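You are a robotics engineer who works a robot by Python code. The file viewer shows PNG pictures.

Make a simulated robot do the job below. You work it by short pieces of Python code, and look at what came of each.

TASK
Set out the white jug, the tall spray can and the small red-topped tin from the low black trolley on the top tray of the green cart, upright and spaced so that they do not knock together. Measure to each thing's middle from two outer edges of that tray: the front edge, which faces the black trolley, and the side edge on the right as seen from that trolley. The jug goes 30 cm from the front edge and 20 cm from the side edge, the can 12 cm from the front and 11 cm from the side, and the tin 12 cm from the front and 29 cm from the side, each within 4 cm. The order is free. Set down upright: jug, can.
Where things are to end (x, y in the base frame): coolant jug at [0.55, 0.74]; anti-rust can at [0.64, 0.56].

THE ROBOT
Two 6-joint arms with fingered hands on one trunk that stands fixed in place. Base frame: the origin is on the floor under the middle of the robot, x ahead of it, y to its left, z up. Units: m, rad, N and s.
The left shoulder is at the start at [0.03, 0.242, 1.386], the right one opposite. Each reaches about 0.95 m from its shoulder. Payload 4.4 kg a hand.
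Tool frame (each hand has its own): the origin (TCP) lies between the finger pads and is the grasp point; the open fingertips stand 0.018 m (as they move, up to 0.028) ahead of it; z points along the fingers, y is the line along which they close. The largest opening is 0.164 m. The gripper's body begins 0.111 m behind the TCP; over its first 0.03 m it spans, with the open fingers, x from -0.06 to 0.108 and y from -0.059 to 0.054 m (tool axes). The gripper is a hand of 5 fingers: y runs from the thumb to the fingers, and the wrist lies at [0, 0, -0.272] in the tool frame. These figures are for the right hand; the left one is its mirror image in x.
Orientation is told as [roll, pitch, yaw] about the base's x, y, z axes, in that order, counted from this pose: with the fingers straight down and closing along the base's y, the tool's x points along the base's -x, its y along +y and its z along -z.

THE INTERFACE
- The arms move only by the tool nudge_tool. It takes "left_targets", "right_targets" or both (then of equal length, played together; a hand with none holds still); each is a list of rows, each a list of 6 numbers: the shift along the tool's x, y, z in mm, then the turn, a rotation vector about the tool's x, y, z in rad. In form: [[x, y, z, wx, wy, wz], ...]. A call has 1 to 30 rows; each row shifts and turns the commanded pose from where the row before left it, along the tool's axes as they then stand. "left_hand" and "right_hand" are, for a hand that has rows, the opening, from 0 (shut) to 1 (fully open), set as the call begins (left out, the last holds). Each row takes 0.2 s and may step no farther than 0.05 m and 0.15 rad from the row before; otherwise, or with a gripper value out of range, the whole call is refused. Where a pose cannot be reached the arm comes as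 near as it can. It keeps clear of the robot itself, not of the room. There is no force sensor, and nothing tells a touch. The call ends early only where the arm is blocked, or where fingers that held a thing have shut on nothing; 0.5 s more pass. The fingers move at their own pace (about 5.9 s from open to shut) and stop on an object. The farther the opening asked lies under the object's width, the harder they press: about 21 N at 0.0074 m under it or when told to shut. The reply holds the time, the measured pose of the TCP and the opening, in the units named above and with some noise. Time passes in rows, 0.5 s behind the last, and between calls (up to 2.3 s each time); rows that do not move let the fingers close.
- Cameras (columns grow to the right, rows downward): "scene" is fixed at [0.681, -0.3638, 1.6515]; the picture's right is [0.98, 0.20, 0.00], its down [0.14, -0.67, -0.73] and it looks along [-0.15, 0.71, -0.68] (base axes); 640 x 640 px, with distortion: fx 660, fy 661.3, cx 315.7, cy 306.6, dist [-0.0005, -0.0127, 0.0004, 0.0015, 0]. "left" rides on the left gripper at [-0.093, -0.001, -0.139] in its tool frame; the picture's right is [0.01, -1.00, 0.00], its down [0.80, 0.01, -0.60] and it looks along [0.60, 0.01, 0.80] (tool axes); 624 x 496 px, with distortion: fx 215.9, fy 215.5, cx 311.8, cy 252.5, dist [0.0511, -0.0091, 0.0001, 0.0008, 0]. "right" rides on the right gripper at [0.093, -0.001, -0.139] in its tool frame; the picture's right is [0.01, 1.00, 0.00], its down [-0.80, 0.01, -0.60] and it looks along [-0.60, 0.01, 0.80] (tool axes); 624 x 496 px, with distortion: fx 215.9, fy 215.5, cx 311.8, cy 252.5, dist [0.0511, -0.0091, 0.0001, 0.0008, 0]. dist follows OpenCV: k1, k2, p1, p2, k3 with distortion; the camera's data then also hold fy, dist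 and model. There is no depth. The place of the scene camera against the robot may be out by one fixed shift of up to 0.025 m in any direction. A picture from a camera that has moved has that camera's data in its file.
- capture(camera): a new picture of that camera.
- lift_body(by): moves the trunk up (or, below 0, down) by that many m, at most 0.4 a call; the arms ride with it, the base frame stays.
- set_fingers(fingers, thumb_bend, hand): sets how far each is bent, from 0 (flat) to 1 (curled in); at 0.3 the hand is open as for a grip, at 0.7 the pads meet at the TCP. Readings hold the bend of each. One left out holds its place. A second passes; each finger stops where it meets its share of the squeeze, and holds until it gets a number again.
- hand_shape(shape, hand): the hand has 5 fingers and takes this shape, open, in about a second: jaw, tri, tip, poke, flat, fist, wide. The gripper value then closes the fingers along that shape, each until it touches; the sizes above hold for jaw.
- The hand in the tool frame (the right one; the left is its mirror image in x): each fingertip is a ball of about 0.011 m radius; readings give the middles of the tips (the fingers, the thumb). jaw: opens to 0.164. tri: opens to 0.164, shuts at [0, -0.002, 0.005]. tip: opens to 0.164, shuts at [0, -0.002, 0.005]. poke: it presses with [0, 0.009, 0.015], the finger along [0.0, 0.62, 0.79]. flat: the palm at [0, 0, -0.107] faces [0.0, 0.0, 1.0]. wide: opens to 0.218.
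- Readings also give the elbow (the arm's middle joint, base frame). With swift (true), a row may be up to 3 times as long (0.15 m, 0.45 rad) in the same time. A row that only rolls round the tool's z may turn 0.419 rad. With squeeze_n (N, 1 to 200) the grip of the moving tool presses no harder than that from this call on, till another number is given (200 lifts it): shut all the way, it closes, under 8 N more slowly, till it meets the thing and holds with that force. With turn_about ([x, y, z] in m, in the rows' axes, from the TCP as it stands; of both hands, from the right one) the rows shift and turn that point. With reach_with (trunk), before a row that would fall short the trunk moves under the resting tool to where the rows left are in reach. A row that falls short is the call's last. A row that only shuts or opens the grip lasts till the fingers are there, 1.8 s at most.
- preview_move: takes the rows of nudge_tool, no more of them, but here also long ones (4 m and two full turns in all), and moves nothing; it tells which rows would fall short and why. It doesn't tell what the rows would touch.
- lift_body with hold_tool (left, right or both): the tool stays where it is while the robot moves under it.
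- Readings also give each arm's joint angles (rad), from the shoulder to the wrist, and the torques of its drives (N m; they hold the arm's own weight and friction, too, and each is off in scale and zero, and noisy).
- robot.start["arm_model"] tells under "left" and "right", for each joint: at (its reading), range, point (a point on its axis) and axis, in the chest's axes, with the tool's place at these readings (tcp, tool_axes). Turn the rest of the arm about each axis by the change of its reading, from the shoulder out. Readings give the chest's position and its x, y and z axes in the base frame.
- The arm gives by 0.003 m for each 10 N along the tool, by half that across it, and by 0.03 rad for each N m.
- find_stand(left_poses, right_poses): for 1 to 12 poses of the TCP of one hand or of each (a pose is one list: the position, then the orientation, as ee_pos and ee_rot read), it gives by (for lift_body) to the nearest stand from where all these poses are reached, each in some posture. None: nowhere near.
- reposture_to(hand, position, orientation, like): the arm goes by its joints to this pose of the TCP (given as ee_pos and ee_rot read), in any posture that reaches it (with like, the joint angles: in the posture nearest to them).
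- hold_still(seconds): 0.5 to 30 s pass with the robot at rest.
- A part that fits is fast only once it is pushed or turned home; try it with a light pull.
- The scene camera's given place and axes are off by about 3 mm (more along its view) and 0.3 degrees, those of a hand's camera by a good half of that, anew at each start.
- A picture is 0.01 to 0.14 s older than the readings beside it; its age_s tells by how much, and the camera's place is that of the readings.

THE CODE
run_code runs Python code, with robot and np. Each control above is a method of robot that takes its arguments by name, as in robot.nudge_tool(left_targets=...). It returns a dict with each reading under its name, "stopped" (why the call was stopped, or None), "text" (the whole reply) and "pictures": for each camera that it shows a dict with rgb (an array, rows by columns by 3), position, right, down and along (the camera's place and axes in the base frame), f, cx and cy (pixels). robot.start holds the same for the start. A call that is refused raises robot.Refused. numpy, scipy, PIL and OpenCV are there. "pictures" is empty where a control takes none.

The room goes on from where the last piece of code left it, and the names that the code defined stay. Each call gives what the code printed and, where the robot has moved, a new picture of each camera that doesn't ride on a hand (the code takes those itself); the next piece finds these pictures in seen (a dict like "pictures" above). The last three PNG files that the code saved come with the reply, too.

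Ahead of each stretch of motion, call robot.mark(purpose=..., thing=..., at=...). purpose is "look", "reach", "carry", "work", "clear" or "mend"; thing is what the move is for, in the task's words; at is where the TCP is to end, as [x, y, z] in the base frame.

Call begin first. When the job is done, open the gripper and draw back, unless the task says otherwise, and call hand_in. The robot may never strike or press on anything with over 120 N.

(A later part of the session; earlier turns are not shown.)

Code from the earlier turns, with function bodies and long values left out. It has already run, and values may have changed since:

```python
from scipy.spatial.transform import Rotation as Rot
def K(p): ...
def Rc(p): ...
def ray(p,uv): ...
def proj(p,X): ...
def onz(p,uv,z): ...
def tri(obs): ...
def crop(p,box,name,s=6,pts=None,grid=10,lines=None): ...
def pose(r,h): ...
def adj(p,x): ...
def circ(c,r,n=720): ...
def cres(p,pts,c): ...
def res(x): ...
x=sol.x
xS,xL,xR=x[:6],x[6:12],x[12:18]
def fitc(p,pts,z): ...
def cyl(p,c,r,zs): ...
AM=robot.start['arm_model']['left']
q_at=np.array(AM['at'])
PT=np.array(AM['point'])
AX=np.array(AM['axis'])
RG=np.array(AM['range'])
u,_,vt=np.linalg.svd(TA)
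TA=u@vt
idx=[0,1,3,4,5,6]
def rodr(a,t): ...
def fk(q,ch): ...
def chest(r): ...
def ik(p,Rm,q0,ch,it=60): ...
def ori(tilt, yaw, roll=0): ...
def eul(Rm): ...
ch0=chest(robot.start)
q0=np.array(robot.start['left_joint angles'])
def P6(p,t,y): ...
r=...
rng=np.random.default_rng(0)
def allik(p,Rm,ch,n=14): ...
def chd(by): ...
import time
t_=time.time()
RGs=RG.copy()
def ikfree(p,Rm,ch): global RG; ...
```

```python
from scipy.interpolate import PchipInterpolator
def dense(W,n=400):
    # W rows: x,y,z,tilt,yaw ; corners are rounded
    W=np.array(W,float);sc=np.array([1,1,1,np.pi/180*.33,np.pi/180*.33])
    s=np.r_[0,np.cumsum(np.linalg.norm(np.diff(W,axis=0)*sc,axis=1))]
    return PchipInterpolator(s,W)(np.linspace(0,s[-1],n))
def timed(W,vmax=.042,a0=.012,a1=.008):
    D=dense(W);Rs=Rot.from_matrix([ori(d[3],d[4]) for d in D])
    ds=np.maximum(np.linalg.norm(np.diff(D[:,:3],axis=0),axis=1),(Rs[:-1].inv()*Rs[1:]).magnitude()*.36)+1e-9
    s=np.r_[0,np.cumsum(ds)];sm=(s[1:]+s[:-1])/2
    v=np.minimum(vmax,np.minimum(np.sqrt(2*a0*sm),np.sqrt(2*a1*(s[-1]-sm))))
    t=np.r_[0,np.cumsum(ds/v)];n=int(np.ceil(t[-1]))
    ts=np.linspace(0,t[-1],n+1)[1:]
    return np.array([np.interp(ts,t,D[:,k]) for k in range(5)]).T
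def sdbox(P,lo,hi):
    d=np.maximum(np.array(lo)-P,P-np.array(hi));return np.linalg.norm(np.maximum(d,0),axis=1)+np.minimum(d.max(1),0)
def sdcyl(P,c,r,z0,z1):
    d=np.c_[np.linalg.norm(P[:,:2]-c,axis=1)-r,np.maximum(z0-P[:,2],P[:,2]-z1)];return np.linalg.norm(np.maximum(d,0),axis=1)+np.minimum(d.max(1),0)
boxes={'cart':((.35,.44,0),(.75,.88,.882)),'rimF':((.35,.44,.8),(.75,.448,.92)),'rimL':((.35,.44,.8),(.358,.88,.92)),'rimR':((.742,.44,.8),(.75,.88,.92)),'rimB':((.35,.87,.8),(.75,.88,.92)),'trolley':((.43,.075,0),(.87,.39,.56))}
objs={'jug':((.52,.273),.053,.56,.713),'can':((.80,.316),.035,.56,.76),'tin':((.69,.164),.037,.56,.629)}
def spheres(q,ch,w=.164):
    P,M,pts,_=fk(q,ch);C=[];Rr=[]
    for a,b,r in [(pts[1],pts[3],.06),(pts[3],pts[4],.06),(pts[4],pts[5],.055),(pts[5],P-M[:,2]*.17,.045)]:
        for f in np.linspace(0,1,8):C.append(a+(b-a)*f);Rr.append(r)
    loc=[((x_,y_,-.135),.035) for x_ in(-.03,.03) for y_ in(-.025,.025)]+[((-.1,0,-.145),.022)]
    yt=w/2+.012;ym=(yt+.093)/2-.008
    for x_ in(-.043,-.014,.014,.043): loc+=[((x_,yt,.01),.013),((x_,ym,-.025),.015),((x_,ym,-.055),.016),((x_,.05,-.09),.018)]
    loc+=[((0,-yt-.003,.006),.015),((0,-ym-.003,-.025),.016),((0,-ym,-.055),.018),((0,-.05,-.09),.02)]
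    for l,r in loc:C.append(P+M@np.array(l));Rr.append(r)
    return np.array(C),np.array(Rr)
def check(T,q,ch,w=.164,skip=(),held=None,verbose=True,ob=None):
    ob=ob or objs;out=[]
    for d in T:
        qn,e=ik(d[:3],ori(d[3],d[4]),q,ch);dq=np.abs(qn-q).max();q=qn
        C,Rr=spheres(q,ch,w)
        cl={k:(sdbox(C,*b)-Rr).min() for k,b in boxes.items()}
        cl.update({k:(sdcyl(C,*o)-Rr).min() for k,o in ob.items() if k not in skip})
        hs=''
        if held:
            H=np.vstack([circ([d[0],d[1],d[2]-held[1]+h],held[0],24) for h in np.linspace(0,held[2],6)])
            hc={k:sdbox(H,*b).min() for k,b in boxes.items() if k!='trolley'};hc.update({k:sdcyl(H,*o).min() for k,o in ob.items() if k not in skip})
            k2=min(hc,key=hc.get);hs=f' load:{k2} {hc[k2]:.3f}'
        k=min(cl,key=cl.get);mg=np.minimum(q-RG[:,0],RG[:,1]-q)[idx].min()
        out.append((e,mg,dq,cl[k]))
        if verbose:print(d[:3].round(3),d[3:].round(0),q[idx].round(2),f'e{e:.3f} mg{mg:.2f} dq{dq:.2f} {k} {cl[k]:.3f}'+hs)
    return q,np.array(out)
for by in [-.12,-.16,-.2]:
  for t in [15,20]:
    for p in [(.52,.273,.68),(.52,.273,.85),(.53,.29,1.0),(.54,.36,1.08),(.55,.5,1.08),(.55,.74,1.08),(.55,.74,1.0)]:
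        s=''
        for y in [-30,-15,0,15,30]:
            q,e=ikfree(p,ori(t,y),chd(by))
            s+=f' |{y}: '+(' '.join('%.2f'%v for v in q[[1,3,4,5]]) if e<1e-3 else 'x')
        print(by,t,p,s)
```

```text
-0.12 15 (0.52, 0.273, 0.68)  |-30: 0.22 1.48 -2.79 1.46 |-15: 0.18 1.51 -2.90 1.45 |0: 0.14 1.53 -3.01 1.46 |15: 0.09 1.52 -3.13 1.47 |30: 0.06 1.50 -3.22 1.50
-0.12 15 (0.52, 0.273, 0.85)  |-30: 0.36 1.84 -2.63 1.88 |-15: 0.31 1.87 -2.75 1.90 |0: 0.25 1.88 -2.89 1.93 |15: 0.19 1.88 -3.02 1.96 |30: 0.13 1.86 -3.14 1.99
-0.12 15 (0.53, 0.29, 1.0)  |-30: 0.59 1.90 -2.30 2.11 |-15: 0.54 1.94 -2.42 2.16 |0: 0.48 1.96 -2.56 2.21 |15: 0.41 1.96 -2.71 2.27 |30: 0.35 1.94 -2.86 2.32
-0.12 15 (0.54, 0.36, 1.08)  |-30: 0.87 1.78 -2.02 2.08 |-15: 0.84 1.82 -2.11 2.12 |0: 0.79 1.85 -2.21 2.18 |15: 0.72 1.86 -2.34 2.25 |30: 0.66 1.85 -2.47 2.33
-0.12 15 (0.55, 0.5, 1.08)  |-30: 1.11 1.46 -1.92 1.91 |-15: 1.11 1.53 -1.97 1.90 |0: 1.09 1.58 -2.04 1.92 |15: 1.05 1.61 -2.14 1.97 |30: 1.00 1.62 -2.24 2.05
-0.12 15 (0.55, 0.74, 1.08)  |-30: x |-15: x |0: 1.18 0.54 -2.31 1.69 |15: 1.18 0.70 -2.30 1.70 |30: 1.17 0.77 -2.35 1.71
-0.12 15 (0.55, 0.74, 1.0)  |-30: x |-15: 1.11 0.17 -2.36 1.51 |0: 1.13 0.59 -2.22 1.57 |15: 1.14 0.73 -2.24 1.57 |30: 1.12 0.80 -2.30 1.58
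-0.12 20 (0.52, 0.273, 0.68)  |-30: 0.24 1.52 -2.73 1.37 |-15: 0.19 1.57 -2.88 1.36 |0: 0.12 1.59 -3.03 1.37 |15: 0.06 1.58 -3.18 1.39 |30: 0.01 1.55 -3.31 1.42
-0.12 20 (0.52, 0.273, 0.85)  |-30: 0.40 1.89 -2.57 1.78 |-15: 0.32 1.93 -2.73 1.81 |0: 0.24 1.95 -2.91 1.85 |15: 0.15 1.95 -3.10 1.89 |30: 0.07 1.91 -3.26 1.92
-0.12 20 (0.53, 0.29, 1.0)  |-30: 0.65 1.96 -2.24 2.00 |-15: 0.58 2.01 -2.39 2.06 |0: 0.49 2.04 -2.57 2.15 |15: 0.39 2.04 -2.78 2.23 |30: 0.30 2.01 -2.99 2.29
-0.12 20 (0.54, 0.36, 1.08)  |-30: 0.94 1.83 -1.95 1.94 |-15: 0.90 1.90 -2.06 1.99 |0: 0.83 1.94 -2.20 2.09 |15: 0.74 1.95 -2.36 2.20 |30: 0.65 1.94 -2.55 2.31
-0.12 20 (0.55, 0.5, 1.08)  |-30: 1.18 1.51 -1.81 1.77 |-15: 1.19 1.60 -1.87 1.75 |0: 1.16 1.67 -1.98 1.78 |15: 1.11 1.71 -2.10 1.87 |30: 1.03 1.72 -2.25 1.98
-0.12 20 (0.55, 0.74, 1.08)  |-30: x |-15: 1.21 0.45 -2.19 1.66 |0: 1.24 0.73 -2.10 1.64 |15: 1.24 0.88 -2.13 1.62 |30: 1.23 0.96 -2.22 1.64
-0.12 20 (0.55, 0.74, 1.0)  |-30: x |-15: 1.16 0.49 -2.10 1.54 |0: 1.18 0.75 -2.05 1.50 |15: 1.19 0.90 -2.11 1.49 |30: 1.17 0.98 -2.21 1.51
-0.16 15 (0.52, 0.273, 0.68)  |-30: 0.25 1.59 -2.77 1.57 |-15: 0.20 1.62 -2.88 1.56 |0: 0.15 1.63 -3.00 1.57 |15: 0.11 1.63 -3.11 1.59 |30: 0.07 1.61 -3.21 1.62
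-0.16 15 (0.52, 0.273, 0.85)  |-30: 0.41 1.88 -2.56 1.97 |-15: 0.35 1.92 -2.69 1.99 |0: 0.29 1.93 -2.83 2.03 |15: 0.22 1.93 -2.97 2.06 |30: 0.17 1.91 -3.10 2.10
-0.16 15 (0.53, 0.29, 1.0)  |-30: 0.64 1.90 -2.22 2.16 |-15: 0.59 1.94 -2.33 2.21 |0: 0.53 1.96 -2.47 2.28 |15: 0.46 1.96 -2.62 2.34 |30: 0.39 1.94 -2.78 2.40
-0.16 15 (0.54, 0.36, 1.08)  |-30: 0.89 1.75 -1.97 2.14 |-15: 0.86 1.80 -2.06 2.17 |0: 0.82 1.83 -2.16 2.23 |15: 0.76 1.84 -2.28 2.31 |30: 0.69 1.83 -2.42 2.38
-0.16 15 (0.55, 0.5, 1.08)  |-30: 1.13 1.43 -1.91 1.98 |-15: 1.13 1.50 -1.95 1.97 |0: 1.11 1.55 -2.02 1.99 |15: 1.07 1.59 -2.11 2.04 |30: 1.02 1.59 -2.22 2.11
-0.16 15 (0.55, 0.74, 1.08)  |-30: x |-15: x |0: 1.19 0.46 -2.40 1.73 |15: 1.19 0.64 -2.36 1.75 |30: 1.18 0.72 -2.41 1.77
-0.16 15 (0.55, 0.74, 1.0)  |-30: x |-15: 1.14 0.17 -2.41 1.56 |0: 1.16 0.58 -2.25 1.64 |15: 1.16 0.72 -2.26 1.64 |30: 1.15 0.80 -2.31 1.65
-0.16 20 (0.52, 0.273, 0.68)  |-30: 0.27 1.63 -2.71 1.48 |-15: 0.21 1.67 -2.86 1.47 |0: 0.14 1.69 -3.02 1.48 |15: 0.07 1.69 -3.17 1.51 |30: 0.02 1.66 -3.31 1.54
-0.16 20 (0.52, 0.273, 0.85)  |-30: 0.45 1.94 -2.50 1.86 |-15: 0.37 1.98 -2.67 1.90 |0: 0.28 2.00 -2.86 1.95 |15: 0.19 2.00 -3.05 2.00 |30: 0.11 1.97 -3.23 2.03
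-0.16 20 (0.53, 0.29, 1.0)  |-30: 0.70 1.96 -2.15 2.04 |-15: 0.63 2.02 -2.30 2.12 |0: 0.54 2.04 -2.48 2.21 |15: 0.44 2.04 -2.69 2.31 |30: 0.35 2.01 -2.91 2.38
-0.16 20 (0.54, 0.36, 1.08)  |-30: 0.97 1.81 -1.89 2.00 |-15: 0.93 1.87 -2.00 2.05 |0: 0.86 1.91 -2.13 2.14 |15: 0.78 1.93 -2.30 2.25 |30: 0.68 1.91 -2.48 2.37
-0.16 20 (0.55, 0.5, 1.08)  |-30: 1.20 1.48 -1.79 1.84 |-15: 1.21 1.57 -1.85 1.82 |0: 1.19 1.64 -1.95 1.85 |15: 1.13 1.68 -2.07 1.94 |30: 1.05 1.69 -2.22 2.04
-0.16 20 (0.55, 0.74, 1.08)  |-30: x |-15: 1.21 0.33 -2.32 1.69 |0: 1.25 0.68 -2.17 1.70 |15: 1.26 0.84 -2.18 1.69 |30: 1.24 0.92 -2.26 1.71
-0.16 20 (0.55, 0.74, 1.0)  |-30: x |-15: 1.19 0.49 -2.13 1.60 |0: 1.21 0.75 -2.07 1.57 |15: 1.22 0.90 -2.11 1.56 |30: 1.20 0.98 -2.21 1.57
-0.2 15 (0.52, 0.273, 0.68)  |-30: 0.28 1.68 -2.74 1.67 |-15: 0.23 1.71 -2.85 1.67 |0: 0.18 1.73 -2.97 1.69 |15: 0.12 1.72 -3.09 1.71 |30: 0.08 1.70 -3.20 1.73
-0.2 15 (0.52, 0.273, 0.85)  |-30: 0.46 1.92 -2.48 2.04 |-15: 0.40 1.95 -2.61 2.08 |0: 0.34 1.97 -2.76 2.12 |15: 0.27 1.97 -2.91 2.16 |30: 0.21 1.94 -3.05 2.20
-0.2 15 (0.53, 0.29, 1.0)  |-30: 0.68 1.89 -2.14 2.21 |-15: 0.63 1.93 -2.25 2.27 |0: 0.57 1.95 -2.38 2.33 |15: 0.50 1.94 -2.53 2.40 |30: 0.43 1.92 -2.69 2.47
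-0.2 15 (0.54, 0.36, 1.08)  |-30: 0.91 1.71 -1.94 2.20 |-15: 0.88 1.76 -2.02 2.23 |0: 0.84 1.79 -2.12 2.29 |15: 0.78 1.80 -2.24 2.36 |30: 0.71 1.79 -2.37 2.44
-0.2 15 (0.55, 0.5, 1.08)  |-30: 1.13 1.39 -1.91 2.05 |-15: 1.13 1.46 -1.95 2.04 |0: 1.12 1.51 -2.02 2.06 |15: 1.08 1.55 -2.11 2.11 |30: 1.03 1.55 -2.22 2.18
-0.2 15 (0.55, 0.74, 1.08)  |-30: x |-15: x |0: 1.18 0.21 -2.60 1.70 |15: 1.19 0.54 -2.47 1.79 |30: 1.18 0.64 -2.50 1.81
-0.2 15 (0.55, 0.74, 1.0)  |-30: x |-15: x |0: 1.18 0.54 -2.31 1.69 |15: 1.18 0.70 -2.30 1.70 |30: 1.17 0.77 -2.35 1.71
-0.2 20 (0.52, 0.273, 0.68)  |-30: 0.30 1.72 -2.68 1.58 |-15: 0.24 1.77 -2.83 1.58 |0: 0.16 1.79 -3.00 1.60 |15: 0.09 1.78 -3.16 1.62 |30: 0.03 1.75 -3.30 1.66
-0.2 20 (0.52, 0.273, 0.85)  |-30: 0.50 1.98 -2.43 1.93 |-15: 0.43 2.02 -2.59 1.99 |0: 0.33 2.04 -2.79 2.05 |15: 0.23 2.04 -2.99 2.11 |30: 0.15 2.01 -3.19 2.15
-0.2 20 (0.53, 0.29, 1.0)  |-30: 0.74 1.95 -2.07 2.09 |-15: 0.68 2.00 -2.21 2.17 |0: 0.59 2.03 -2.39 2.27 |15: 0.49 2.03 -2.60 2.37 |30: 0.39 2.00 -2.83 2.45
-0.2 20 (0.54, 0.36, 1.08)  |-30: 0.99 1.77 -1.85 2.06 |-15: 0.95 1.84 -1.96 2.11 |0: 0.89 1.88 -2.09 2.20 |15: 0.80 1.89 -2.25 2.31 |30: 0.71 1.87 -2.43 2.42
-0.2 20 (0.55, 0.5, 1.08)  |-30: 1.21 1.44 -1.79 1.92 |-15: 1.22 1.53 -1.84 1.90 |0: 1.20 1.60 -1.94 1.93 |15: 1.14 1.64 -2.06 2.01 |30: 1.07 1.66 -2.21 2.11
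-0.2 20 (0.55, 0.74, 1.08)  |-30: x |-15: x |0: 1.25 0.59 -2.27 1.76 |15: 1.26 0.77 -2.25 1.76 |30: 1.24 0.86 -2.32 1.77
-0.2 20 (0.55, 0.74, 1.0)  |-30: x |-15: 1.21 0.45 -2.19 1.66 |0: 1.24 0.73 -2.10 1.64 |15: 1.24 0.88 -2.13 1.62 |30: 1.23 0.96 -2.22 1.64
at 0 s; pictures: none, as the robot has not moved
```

```python
def rows_from(p,Rm,T):
    rows=[]
    for d in T:
        Rn=ori(d[3],d[4]);rows.append([float(v) for v in np.r_[1000*Rm.T@(d[:3]-p),Rot.from_matrix(Rm.T@Rn).as_rotvec()]]);p,Rm=np.array(d[:3]),Rn
    return rows
def back(g,d): return list(np.array(g[:3])-ori(g[3],g[4])[:,2]*d)+list(g[3:])
def measure(n=6):
    rs=[robot.capture(camera='left') for _ in range(n)]
    ps=[pose(r,'left') for r in rs]
    return np.mean([p for p,_ in ps],0),Rot.from_matrix([m for _,m in ps]).mean().as_matrix(),rs[-1]
r=robot.capture(camera='left');print(r['text'])
gJ=[.517,.274,.683,22,-22]
Wa=[[.452,.503,1.139,0,0],[.465,.40,1.07,12,-12],[.475,.30,.93,20,-20],back(gJ,.12)]
Ta=timed(Wa);qa,_=check(Ta,q0,ch0)
Tb=timed([back(gJ,.12),gJ],.025);qb,_=check(Tb,qa,ch0)
pJ=[.547,.738,.683+.322,22,25]
Wc=[gJ,[.52,.274,.76,22,-22],[.545,.295,.98,22,-22],[.555,.37,1.08,22,-20],[.555,.55,1.09,22,0],[.548,.71,1.075,22,20],[pJ[0],pJ[1],pJ[2]+.025,22,25]]
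print();Tc=timed(Wc);qc,_=check(Tc,qb,ch0,w=.104,skip=('jug',),held=(.053,.123,.153));print(len(Tc))
p_,R_m=pose(robot.start,'left')
allT=np.vstack([Ta[2::3],Ta[-1:],Tb[-1:],Tc[1::2],Tc[-1:],[pJ]])
print(robot.preview_move(left_targets=rows_from(p_,R_m,allT))['text'])
```

```text
taken
[0.453 0.497 1.136] [ 1. -1.] [ 0.44  1.14  1.71 -1.91  2.01 -1.3 ] e0.007 mg0.00 dq0.06 rimL 0.200
[0.455 0.481 1.129] [ 3. -3.] [ 0.41  1.13  1.77 -1.92  1.99 -1.29] e0.000 mg0.02 dq0.06 rimL 0.192
[0.458 0.456 1.114] [ 6. -6.] [ 0.37  1.09  1.86 -1.95  1.93 -1.29] e0.000 mg0.07 dq0.08 rimL 0.179
[0.462 0.424 1.091] [ 10. -10.] [ 0.32  1.02  1.94 -2.02  1.88 -1.3 ] e0.000 mg0.12 dq0.09 rimF 0.158
[0.466 0.394 1.064] [ 13. -13.] [ 0.28  0.91  2.   -2.13  1.86 -1.34] e0.000 mg0.15 dq0.11 rimF 0.120
[0.469 0.365 1.036] [ 15. -15.] [ 0.24  0.79  2.03 -2.26  1.85 -1.4 ] e0.000 mg0.16 dq0.13 rimF 0.084
[0.472 0.338 1.006] [ 17. -17.] [ 0.2   0.65  2.05 -2.39  1.83 -1.48] e0.000 mg0.18 dq0.14 rimF 0.051
[0.474 0.315 0.972] [ 19. -19.] [ 0.16  0.52  2.03 -2.53  1.79 -1.59] e0.000 mg0.22 dq0.13 rimF 0.025
[0.475 0.301 0.934] [ 20. -20.] [ 0.11  0.42  1.99 -2.62  1.7  -1.69] e0.000 mg0.24 dq0.10 rimF 0.025
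[0.475 0.296 0.894] [ 21. -21.] [ 0.06  0.36  1.92 -2.68  1.6  -1.77] e0.000 mg0.18 dq0.11 rimF 0.028
[0.475 0.293 0.859] [ 21. -21.] [ 0.03  0.31  1.84 -2.71  1.5  -1.84] e0.000 mg0.15 dq0.10 rimF 0.029
[0.475 0.292 0.832] [ 22. -22.] [ 0.02  0.28  1.78 -2.73  1.42 -1.88] e0.000 mg0.13 dq0.08 cart 0.031
[0.475 0.291 0.812] [ 22. -22.] [ 0.01  0.27  1.73 -2.74  1.37 -1.91] e0.000 mg0.12 dq0.06 cart 0.031
[0.475 0.291 0.799] [ 22. -22.] [ 0.01  0.26  1.69 -2.75  1.33 -1.93] e0.000 mg0.11 dq0.03 cart 0.031
[0.475 0.291 0.794] [ 22. -22.] [ 0.01  0.25  1.68 -2.75  1.32 -1.94] e0.000 mg0.11 dq0.01 cart 0.031
[0.477 0.29  0.789] [ 22. -22.] [ 0.01  0.25  1.66 -2.76  1.3  -1.94] e0.000 mg0.11 dq0.02 cart 0.032
[0.483 0.288 0.775] [ 22. -22.] [ 0.03  0.23  1.6  -2.76  1.26 -1.96] e0.000 mg0.10 dq0.06 cart 0.034
[0.49  0.285 0.754] [ 22. -22.] [ 0.05  0.22  1.51 -2.78  1.21 -1.98] e0.000 mg0.09 dq0.09 cart 0.037
[0.498 0.282 0.733] [ 22. -22.] [ 0.08  0.2   1.41 -2.78  1.14 -2.  ] e0.000 mg0.08 dq0.10 jug 0.031
[0.506 0.278 0.712] [ 22. -22.] [ 0.12  0.19  1.31 -2.79  1.08 -2.02] e0.000 mg0.08 dq0.10 jug 0.028
[0.512 0.276 0.696] [ 22. -22.] [ 0.15  0.18  1.23 -2.78  1.02 -2.04] e0.000 mg0.08 dq0.08 jug 0.020
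[0.516 0.275 0.687] [ 22. -22.] [ 0.17  0.17  1.17 -2.78  0.99 -2.05] e0.000 mg0.08 dq0.06 jug 0.017
[0.517 0.274 0.683] [ 22. -22.] [ 0.17  0.17  1.15 -2.78  0.97 -2.05] e0.000 mg0.08 dq0.02 jug 0.017

[0.517 0.274 0.691] [ 22. -22.] [ 0.17  0.18  1.19 -2.78  1.   -2.04] e0.000 mg0.08 dq0.04 cart 0.062 load:cart 0.113
[0.518 0.274 0.711] [ 22. -22.] [ 0.15  0.18  1.27 -2.79  1.06 -2.02] e0.000 mg0.07 dq0.08 cart 0.062 load:cart 0.113
[0.519 0.274 0.742] [ 22. -22.] [ 0.14  0.19  1.38 -2.8   1.16 -1.99] e0.000 mg0.07 dq0.11 cart 0.062 load:cart 0.113
[0.522 0.274 0.783] [ 22. -22.] [ 0.13  0.21  1.51 -2.79  1.27 -1.94] e0.000 mg0.07 dq0.13 cart 0.062 load:cart 0.113
[0.525 0.276 0.824] [ 22. -22.] [ 0.15  0.24  1.61 -2.77  1.38 -1.9 ] e0.000 mg0.09 dq0.11 cart 0.060 load:cart 0.111
[0.53  0.279 0.865] [ 22. -22.] [ 0.18  0.28  1.7  -2.74  1.49 -1.85] e0.000 mg0.12 dq0.10 rimF 0.057 load:cart 0.108
[0.536 0.283 0.905] [ 22. -22.] [ 0.21  0.33  1.76 -2.69  1.58 -1.8 ] e0.000 mg0.17 dq0.09 rimF 0.056 load:cart 0.104
[0.541 0.289 0.946] [ 22. -22.] [ 0.26  0.39  1.81 -2.63  1.66 -1.75] e0.000 mg0.23 dq0.08 rimF 0.060 load:cart 0.098
[0.546 0.297 0.986] [ 22. -22.] [ 0.32  0.46  1.85 -2.55  1.73 -1.69] e0.000 mg0.27 dq0.08 rimF 0.069 load:cart 0.091
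[0.55  0.313 1.024] [ 22. -22.] [ 0.36  0.55  1.87 -2.45  1.78 -1.63] e0.000 mg0.23 dq0.10 rimF 0.083 load:rimF 0.074
[0.553 0.337 1.058] [ 22. -21.] [ 0.4   0.67  1.86 -2.34  1.79 -1.59] e0.000 mg0.22 dq0.12 rimF 0.103 load:rimF 0.052
[0.555 0.37  1.08 ] [ 22. -20.] [ 0.42  0.79  1.83 -2.22  1.75 -1.57] e0.000 mg0.26 dq0.12 rimF 0.122 load:rimF 0.041
[0.555 0.412 1.085] [ 22. -17.] [ 0.4   0.89  1.78 -2.15  1.68 -1.56] e0.000 mg0.32 dq0.10 rimF 0.131 load:rimF 0.042
[0.555 0.453 1.087] [ 22. -12.] [ 0.37  0.98  1.73 -2.1   1.62 -1.53] e0.000 mg0.39 dq0.08 rimF 0.148 load:rimF 0.044
[0.555 0.494 1.089] [22. -7.] [ 0.36  1.05  1.66 -2.07  1.57 -1.5 ] e0.000 mg0.44 dq0.07 rimF 0.149 load:rimF 0.046
[0.555 0.535 1.09 ] [22. -2.] [ 0.35  1.1   1.59 -2.05  1.52 -1.48] e0.000 mg0.48 dq0.08 rimF 0.151 load:rimF 0.058
[0.555 0.577 1.09 ] [22.  3.] [ 0.35  1.14  1.5  -2.04  1.49 -1.48] e0.000 mg0.52 dq0.09 rimF 0.160 load:cart 0.085
[0.553 0.618 1.088] [22.  8.] [ 0.35  1.16  1.4  -2.04  1.45 -1.49] e0.000 mg0.55 dq0.10 cart 0.167 load:cart 0.083
[0.551 0.659 1.084] [22. 13.] [ 0.37  1.17  1.29 -2.06  1.43 -1.5 ] e0.000 mg0.58 dq0.11 cart 0.164 load:cart 0.079
[0.549 0.695 1.079] [22. 18.] [ 0.41  1.17  1.17 -2.08  1.4  -1.51] e0.000 mg0.60 dq0.11 cart 0.158 load:cart 0.074
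[0.548 0.72  1.066] [22. 22.] [ 0.44  1.15  1.08 -2.12  1.37 -1.52] e0.000 mg0.63 dq0.10 cart 0.146 load:cart 0.061
[0.547 0.73  1.048] [22. 24.] [ 0.44  1.12  1.02 -2.15  1.34 -1.52] e0.000 mg0.67 dq0.06 rimB 0.127 load:cart 0.043
[0.547 0.736 1.035] [22. 25.] [ 0.45  1.11  0.99 -2.17  1.32 -1.53] e0.000 mg0.69 dq0.03 cart 0.115 load:cart 0.030
[0.547 0.738 1.03 ] [22. 25.] [ 0.45  1.1   0.97 -2.18  1.31 -1.53] e0.000 mg0.68 dq0.02 cart 0.110 load:cart 0.025
24
every row is in reach
left fingertips at the last pose, as now bent (base frame): [[0.545, 0.838, 1.017], [0.521, 0.827, 1.006], [0.497, 0.816, 0.995], [0.473, 0.804, 0.984], [0.588, 0.648, 1.003]]
at 0 s; pictures: scene
```

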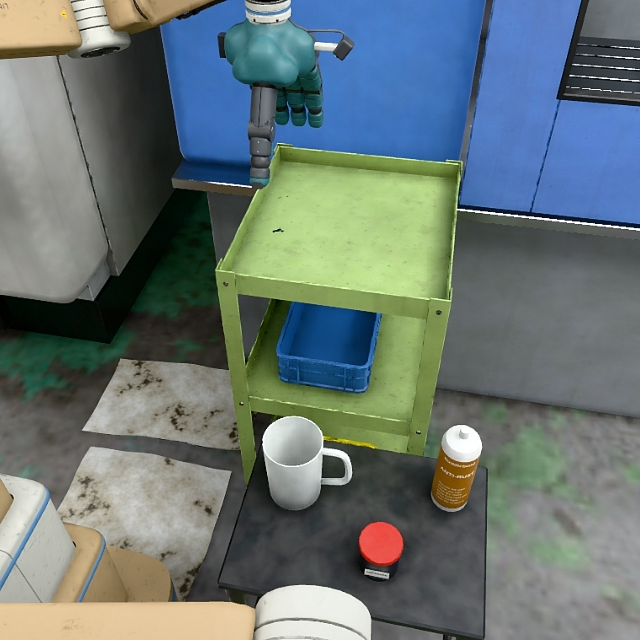

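```python
cmd=[np.array(robot.start['left_ee_pos'],float),pose(robot.start,'left')[1]]
last=robot.start
def report(r):
    p,M=pose(r,'left')
    print('t',r['t'],'stopped',r['stopped'],'pos',p,'err mm',((p-cmd[0])*1000).round(1),'rot err',Rot.from_matrix(M@cmd[1].T).as_rotvec().round(3),'w',r['left_grip_width'],'bend',r['left_bend'])
    print(' q',r['left_joint angles'],'tau',r['left_joint torques'],'chest',r['chest position'])
def go(T,**kw):
    global cmd,last
    T=np.array(T,float)
    r=robot.nudge_tool(left_targets=rows_from(cmd[0],cmd[1],T),**kw)
    cmd=[T[-1,:3].copy(),ori(*T[-1,3:5])];last=r;report(r)
    if r['stopped']:print(r['text'])
    return r
def shot(c): 
    p=robot.capture(camera=c)['pictures'][c]
    return adj(p,xS) if c=='scene' else p
gJ=[.517,.274,.683,22,-24]
Wa=[[.452,.503,1.139,0.7,0],[.465,.385,1.085,13,-13],[.478,.287,.95,21,-22],back(gJ,.10)]
Ta=timed(Wa);qa,o=check(Ta,q0,ch0,verbose=False);print(len(Ta),o.min(0),o.max(0))
robot.mark(purpose='reach',thing='white jug',at=gJ[:3])
r=go(Ta);print(r['text'])
L2=shot('left')
crop(L2,(0,0,624,496),'a.png',2,grid=0,lines=cyl(L2,(.5202,.2717),.0524,[.7127])+cyl(L2,(.5202,.2717),.046,[.565])+cyl(L2,(.69,.1645),.0367,[.6284]))
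```

```text
16 [0.     0.     0.0162 0.0321] [0.0001 0.2567 0.1433 0.2004]
t 4.3 stopped None pos [0.4815 0.2876 0.7762] err mm [-1.3 -1.6  0.5] rot err [0.003 0.001 0.002] w 0.164 bend [0.3, 0.3]
 q [0.01, 0.236, 0.0, 1.63, -2.756, 1.278, -1.99] tau [10.26, 3.0, -0.17, 10.91, 0.08, -0.86, -0.09] chest [0.0105, 0.0012, 1.3839]
t: 4.3
left_ee_pos: [0.4815, 0.2876, 0.7762]
left_ee_rot: [0.003, -0.382, -0.418]
left_grip_width: 0.164
left_shape: jaw
left_bend: [0.3, 0.3]
left_fingertips: [[-0.0427, 0.0933, 0.0064], [-0.0131, 0.0924, 0.006], [0.0143, 0.0921, 0.0067], [0.0431, 0.0931, 0.0061], [-0.0002, -0.0974, 0.0036]]
left_joint angles: [0.01, 0.236, 0.0, 1.63, -2.756, 1.278, -1.99]
left_joint torques: [10.26, 3.0, -0.17, 10.91, 0.08, -0.86, -0.09]
left_elbow: [0.0532, 0.3259, 1.0403]
right_ee_pos: [0.662, -0.2419, 0.9607]
right_ee_rot: [-0.002, 0.001, -0.002]
right_grip_width: 0.1639
right_shape: jaw
right_bend: [0.3, 0.3]
right_fingertips: [[0.0431, 0.0933, 0.0067], [0.0143, 0.0928, 0.0064], [-0.0143, 0.0928, 0.0067], [-0.0441, 0.0926, 0.0068], [-0.0008, -0.0955, 0.0034]]
right_joint angles: [0.895, 0.225, 0.0, 0.922, 0.257, -1.787, -1.452]
right_joint torques: [25.87, 6.21, 0.51, 7.77, -0.24, 0.3, -0.24]
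right_elbow: [0.3321, -0.272, 1.196]
left joints allow a turn about the tool's z of: [0.873, -4.887]
trunk travel left (down, up): [-0.636, 0.106]
chest position: [0.0105, 0.0012, 1.3839]
chest axes: [[1.0, 0.0, -0.0085], [0.0, 1.0, -0.0006], [0.0085, 0.0006, 1.0]]
at 4 s; pictures: scene, a.png
```

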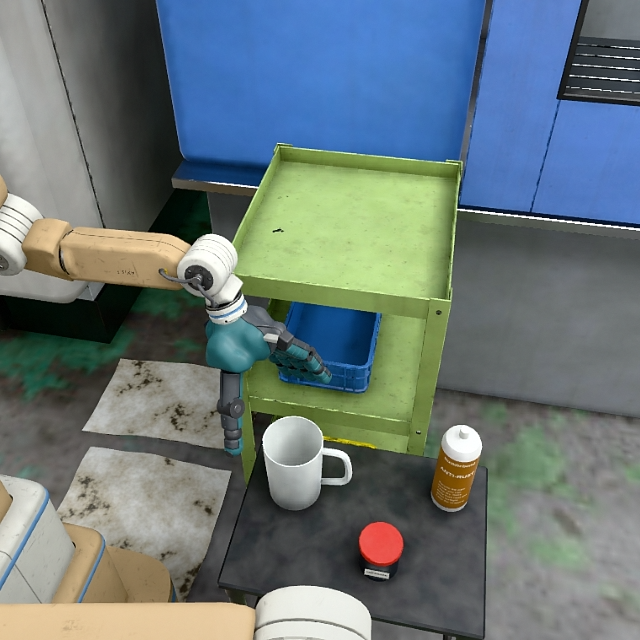

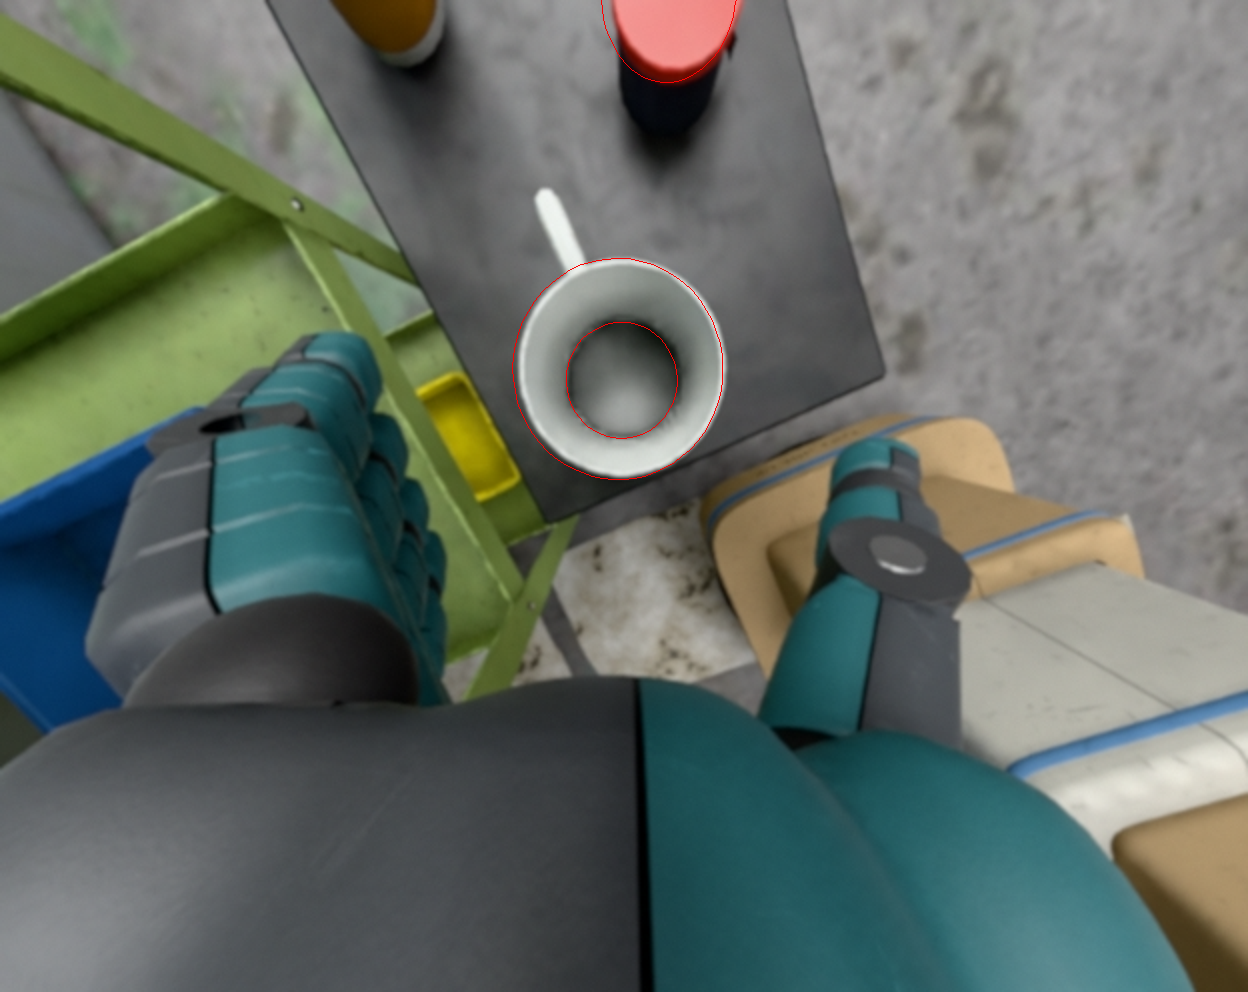

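```python
gJ=[.518,.2745,.681,22,-24]
cur=lambda t,y:list(cmd[0])+[t,y]
Tb=timed([cur(22,-24),gJ],.025)
r=go(Tb,left_hand=.82)
r=go([gJ]*2,left_hand=0.,squeeze_n=18)
print(np.array(r['left_fingertips']))
L3=shot('left');S3=shot('scene')
crop(L3,(0,0,624,496),'a.png',2,grid=0,lines=cyl(L3,(.5202,.2717),.0524,[.7127])+cyl(L3,(.5202,.2717),.046,[.565]))
crop(S3,(200,340,400,540),'b.png',5,grid=0,lines=cyl(S3,(.5202,.2717),.0524,[.7127]))
```

```text
t 6.2 stopped None pos [0.5152 0.2712 0.681 ] err mm [-2.8 -3.3  0. ] rot err [0.002 0.002 0.001] w 0.135 bend [0.37, 0.37]
 q [0.155, 0.171, 0.0, 1.182, -2.773, 0.986, -2.089] tau [13.01, 2.6, -0.4, 10.44, 0.13, -1.07, -0.15] chest [0.0109, 0.001, 1.3839]
t 9.2 stopped None pos [0.5153 0.2713 0.6811] err mm [-2.7 -3.2  0.1] rot err [0.002 0.002 0.001] w 0.0929 bend [0.48, 0.47]
 q [0.155, 0.171, 0.0, 1.182, -2.775, 0.986, -2.089] tau [12.86, 2.81, -0.03, 10.21, 0.18, -1.0, -0.1] chest [0.0109, 0.001, 1.3839]
[[-0.0425  0.0568  0.0069]
 [-0.014   0.0572  0.0075]
 [ 0.0141  0.0568  0.0075]
 [ 0.0428  0.0569  0.0071]
 [-0.0003 -0.0614  0.0027]]
at 9 s; pictures: scene, a.png, b.png
```

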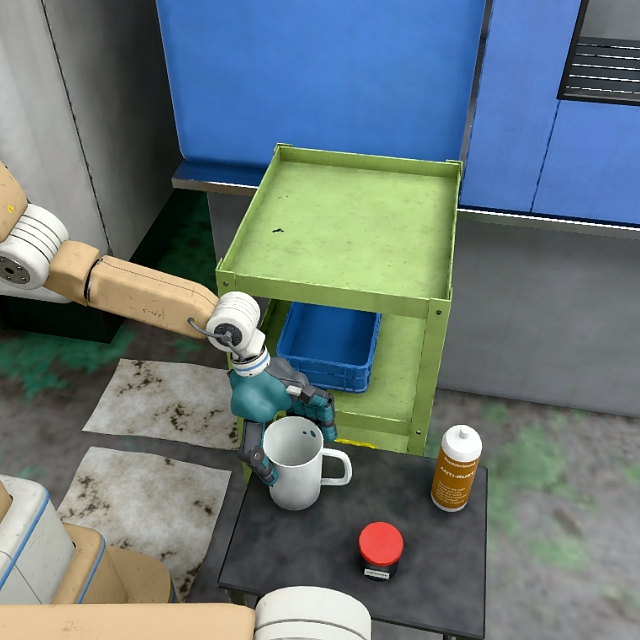

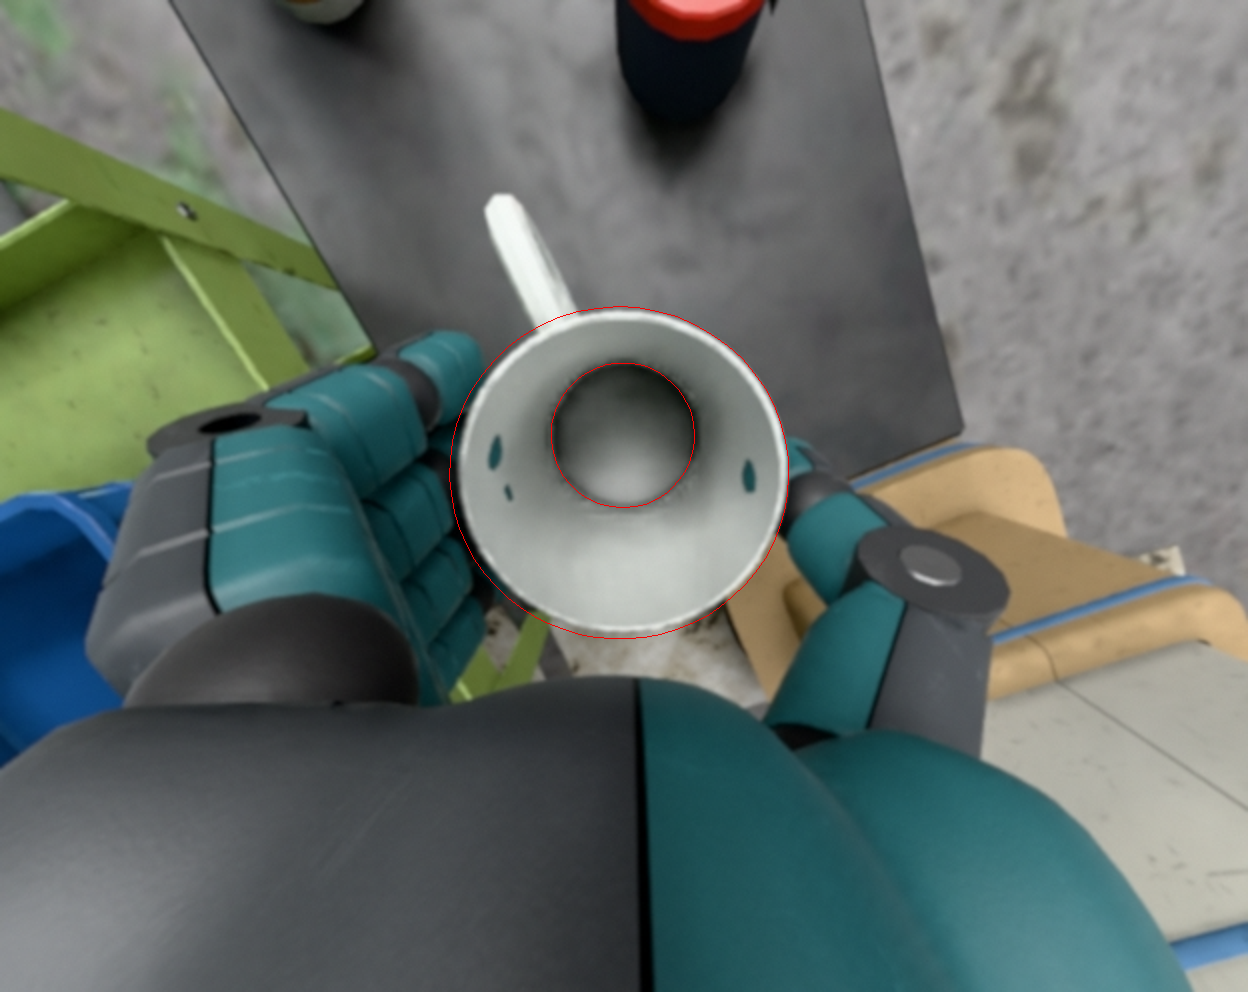

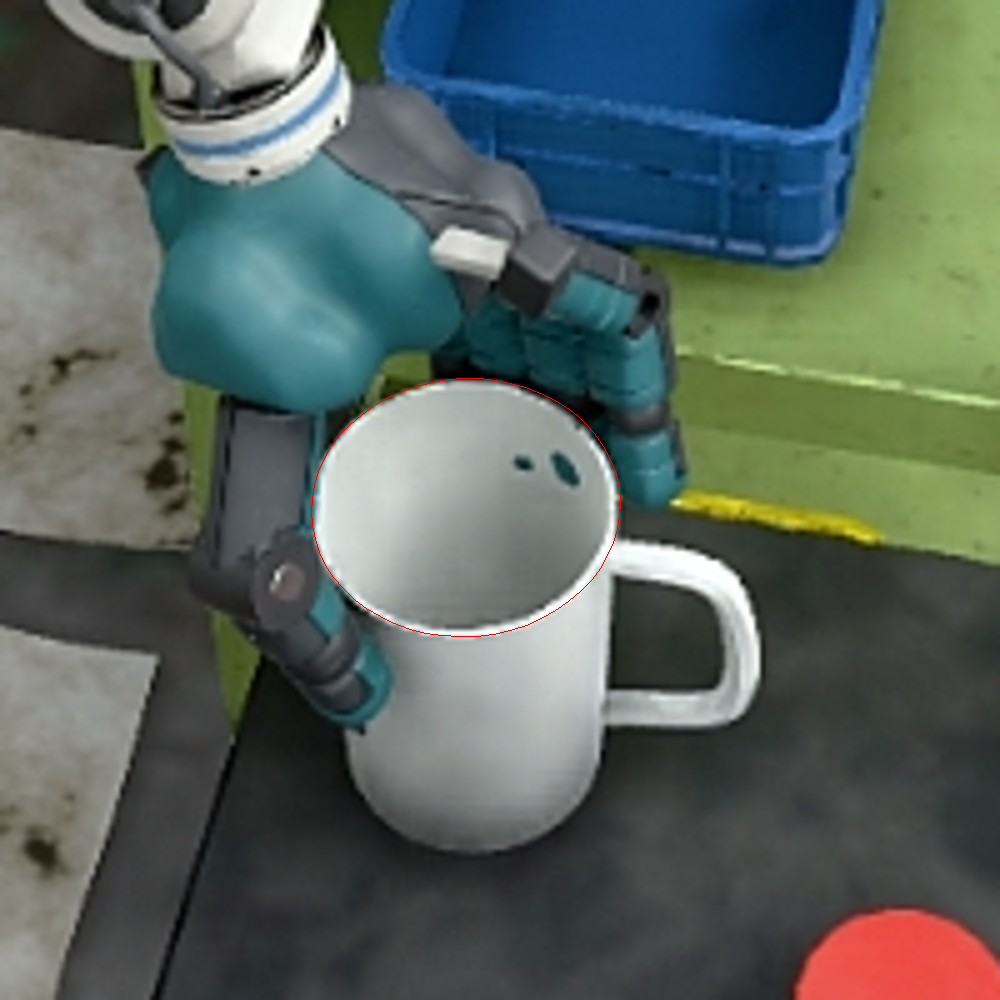

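```python
pg,Rg=pose(last,'left')
jug_in=Rg.T@(np.array([.5202,.2712,.56])-pg)   # base centre in tool frame
Rp=ori(22,25);tp=np.array([.55,.741,.882])-Rp@jug_in;print(jug_in,tp)
robot.mark(purpose='carry',thing='white jug',at=[float(v) for v in tp])
r=go(timed([gJ,[.521,.2745,.76,22,-24]],.03,.008,.015))
L4=shot('left');S4=shot('scene')
p,M=pose(r,'left');b=p+M@jug_in
crop(L4,(0,0,624,496),'a.png',2,grid=0,lines=cyl(L4,b,.0515,[b[2]+.151])+cyl(L4,b,.046,[b[2]+.005]))
crop(S4,(200,300,400,500),'b.png',5,grid=0,lines=cyl(S4,b,.0515,[b[2]+.151])+cyl(S4,b,.047,[b[2]]))
```

```text
[0.0408 0.0018 0.1141] [0.5463 0.7373 1.0031]
t 10.8 stopped None pos [0.5218 0.2721 0.7618] err mm [ 0.8 -2.4  1.8] rot err [0.004 0.002 0.003] w 0.0928 bend [0.48, 0.47]
 q [0.119, 0.202, 0.0, 1.471, -2.787, 1.227, -2.0] tau [13.78, 3.84, -0.19, 11.51, 0.33, -0.99, -0.1] chest [0.0104, 0.0007, 1.3834]
at 11 s; pictures: scene, a.png, b.png
```

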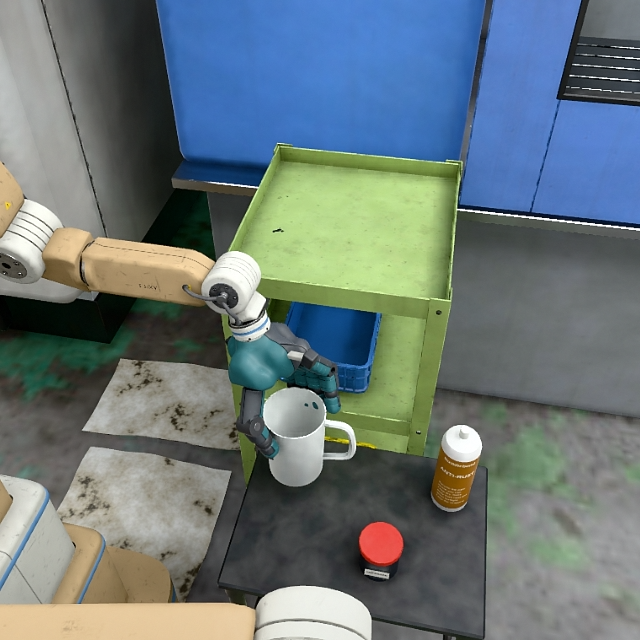

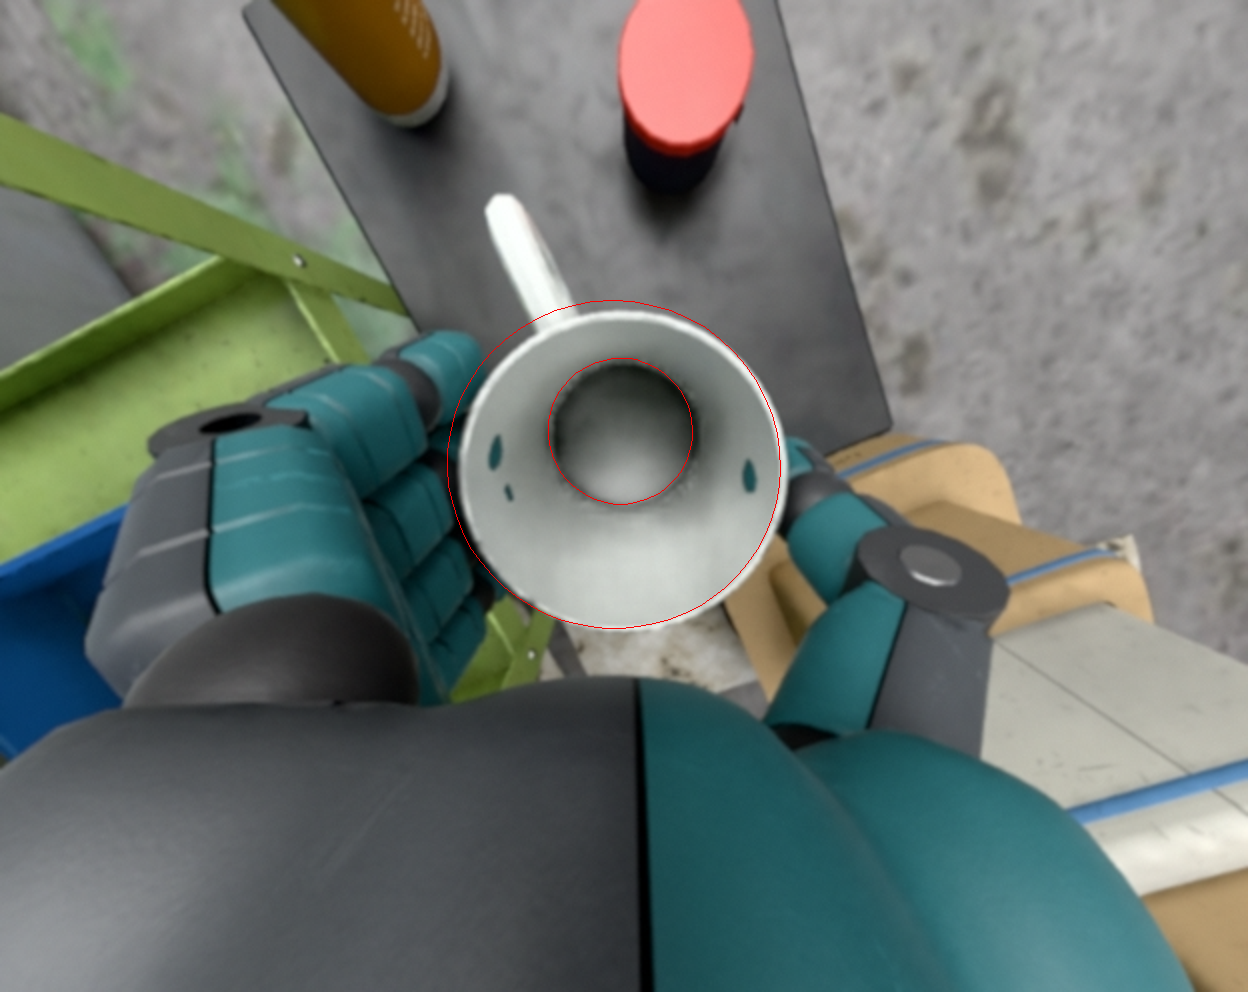

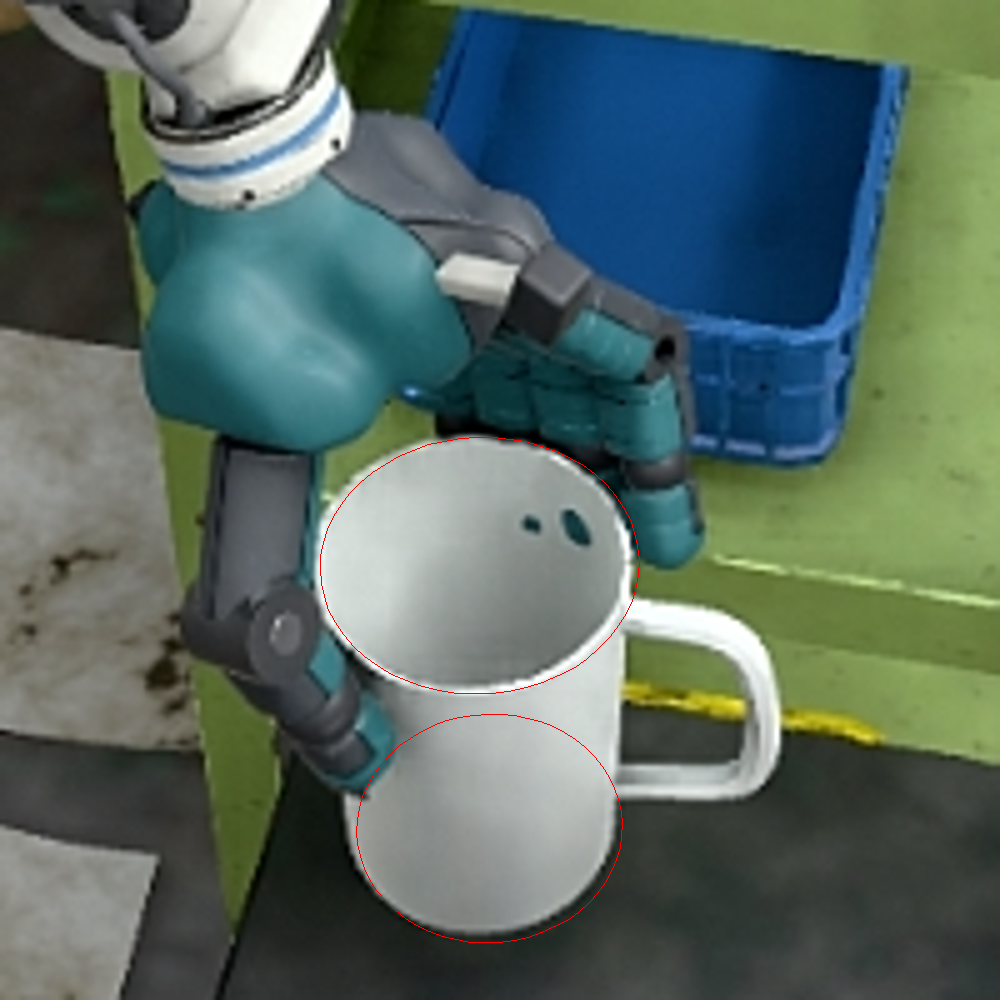

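```python
pJ=[.547,.739,1.003,22,25]
Wc=[cur(22,-24),[.545,.292,.98,22,-23],[.555,.365,1.085,22,-20],[.555,.55,1.092,22,0],[.548,.71,1.075,22,20],[pJ[0],pJ[1],pJ[2]+.025,22,25]]
Tc=timed(Wc,.038,.008,.006);qc,o=check(Tc,np.array(last['left_joint angles']),chest(last),w=.1,skip=('jug',),verbose=False);print(len(Tc),o.min(0),o.max(0))
r=go(Tc)
L5=shot('left');S5=shot('scene')
p,M=pose(r,'left');b=p+M@jug_in;print(b)
crop(L5,(0,0,624,496),'a.png',2,grid=0,lines=cyl(L5,b,.0515,[b[2]+.151]),pts=proj(L5,x[26:].reshape(-1,3)[:4]))
crop(S5,(250,60,470,260),'b.png',5,grid=0,lines=cyl(S5,b,.0515,[b[2]+.151])+cyl(S5,b,.047,[b[2],.882]))
```

```text
26 [0.     0.0966 0.0123 0.0561] [0.0001 0.6911 0.1077 0.1688]
t 16.4 stopped None pos [0.5481 0.7392 1.0262] err mm [ 1.1  0.2 -1.8] rot err [-0.004  0.    -0.005] w 0.0928 bend [0.48, 0.47]
 q [0.401, 1.122, 0.0, 1.033, -2.143, 1.306, -1.499] tau [14.92, 23.5, -0.11, 6.26, -0.23, -1.17, -0.08] chest [0.0109, 0.0037, 1.3839]
[0.5518 0.7424 0.9051]
at 16 s; pictures: scene, a.png, b.png
```

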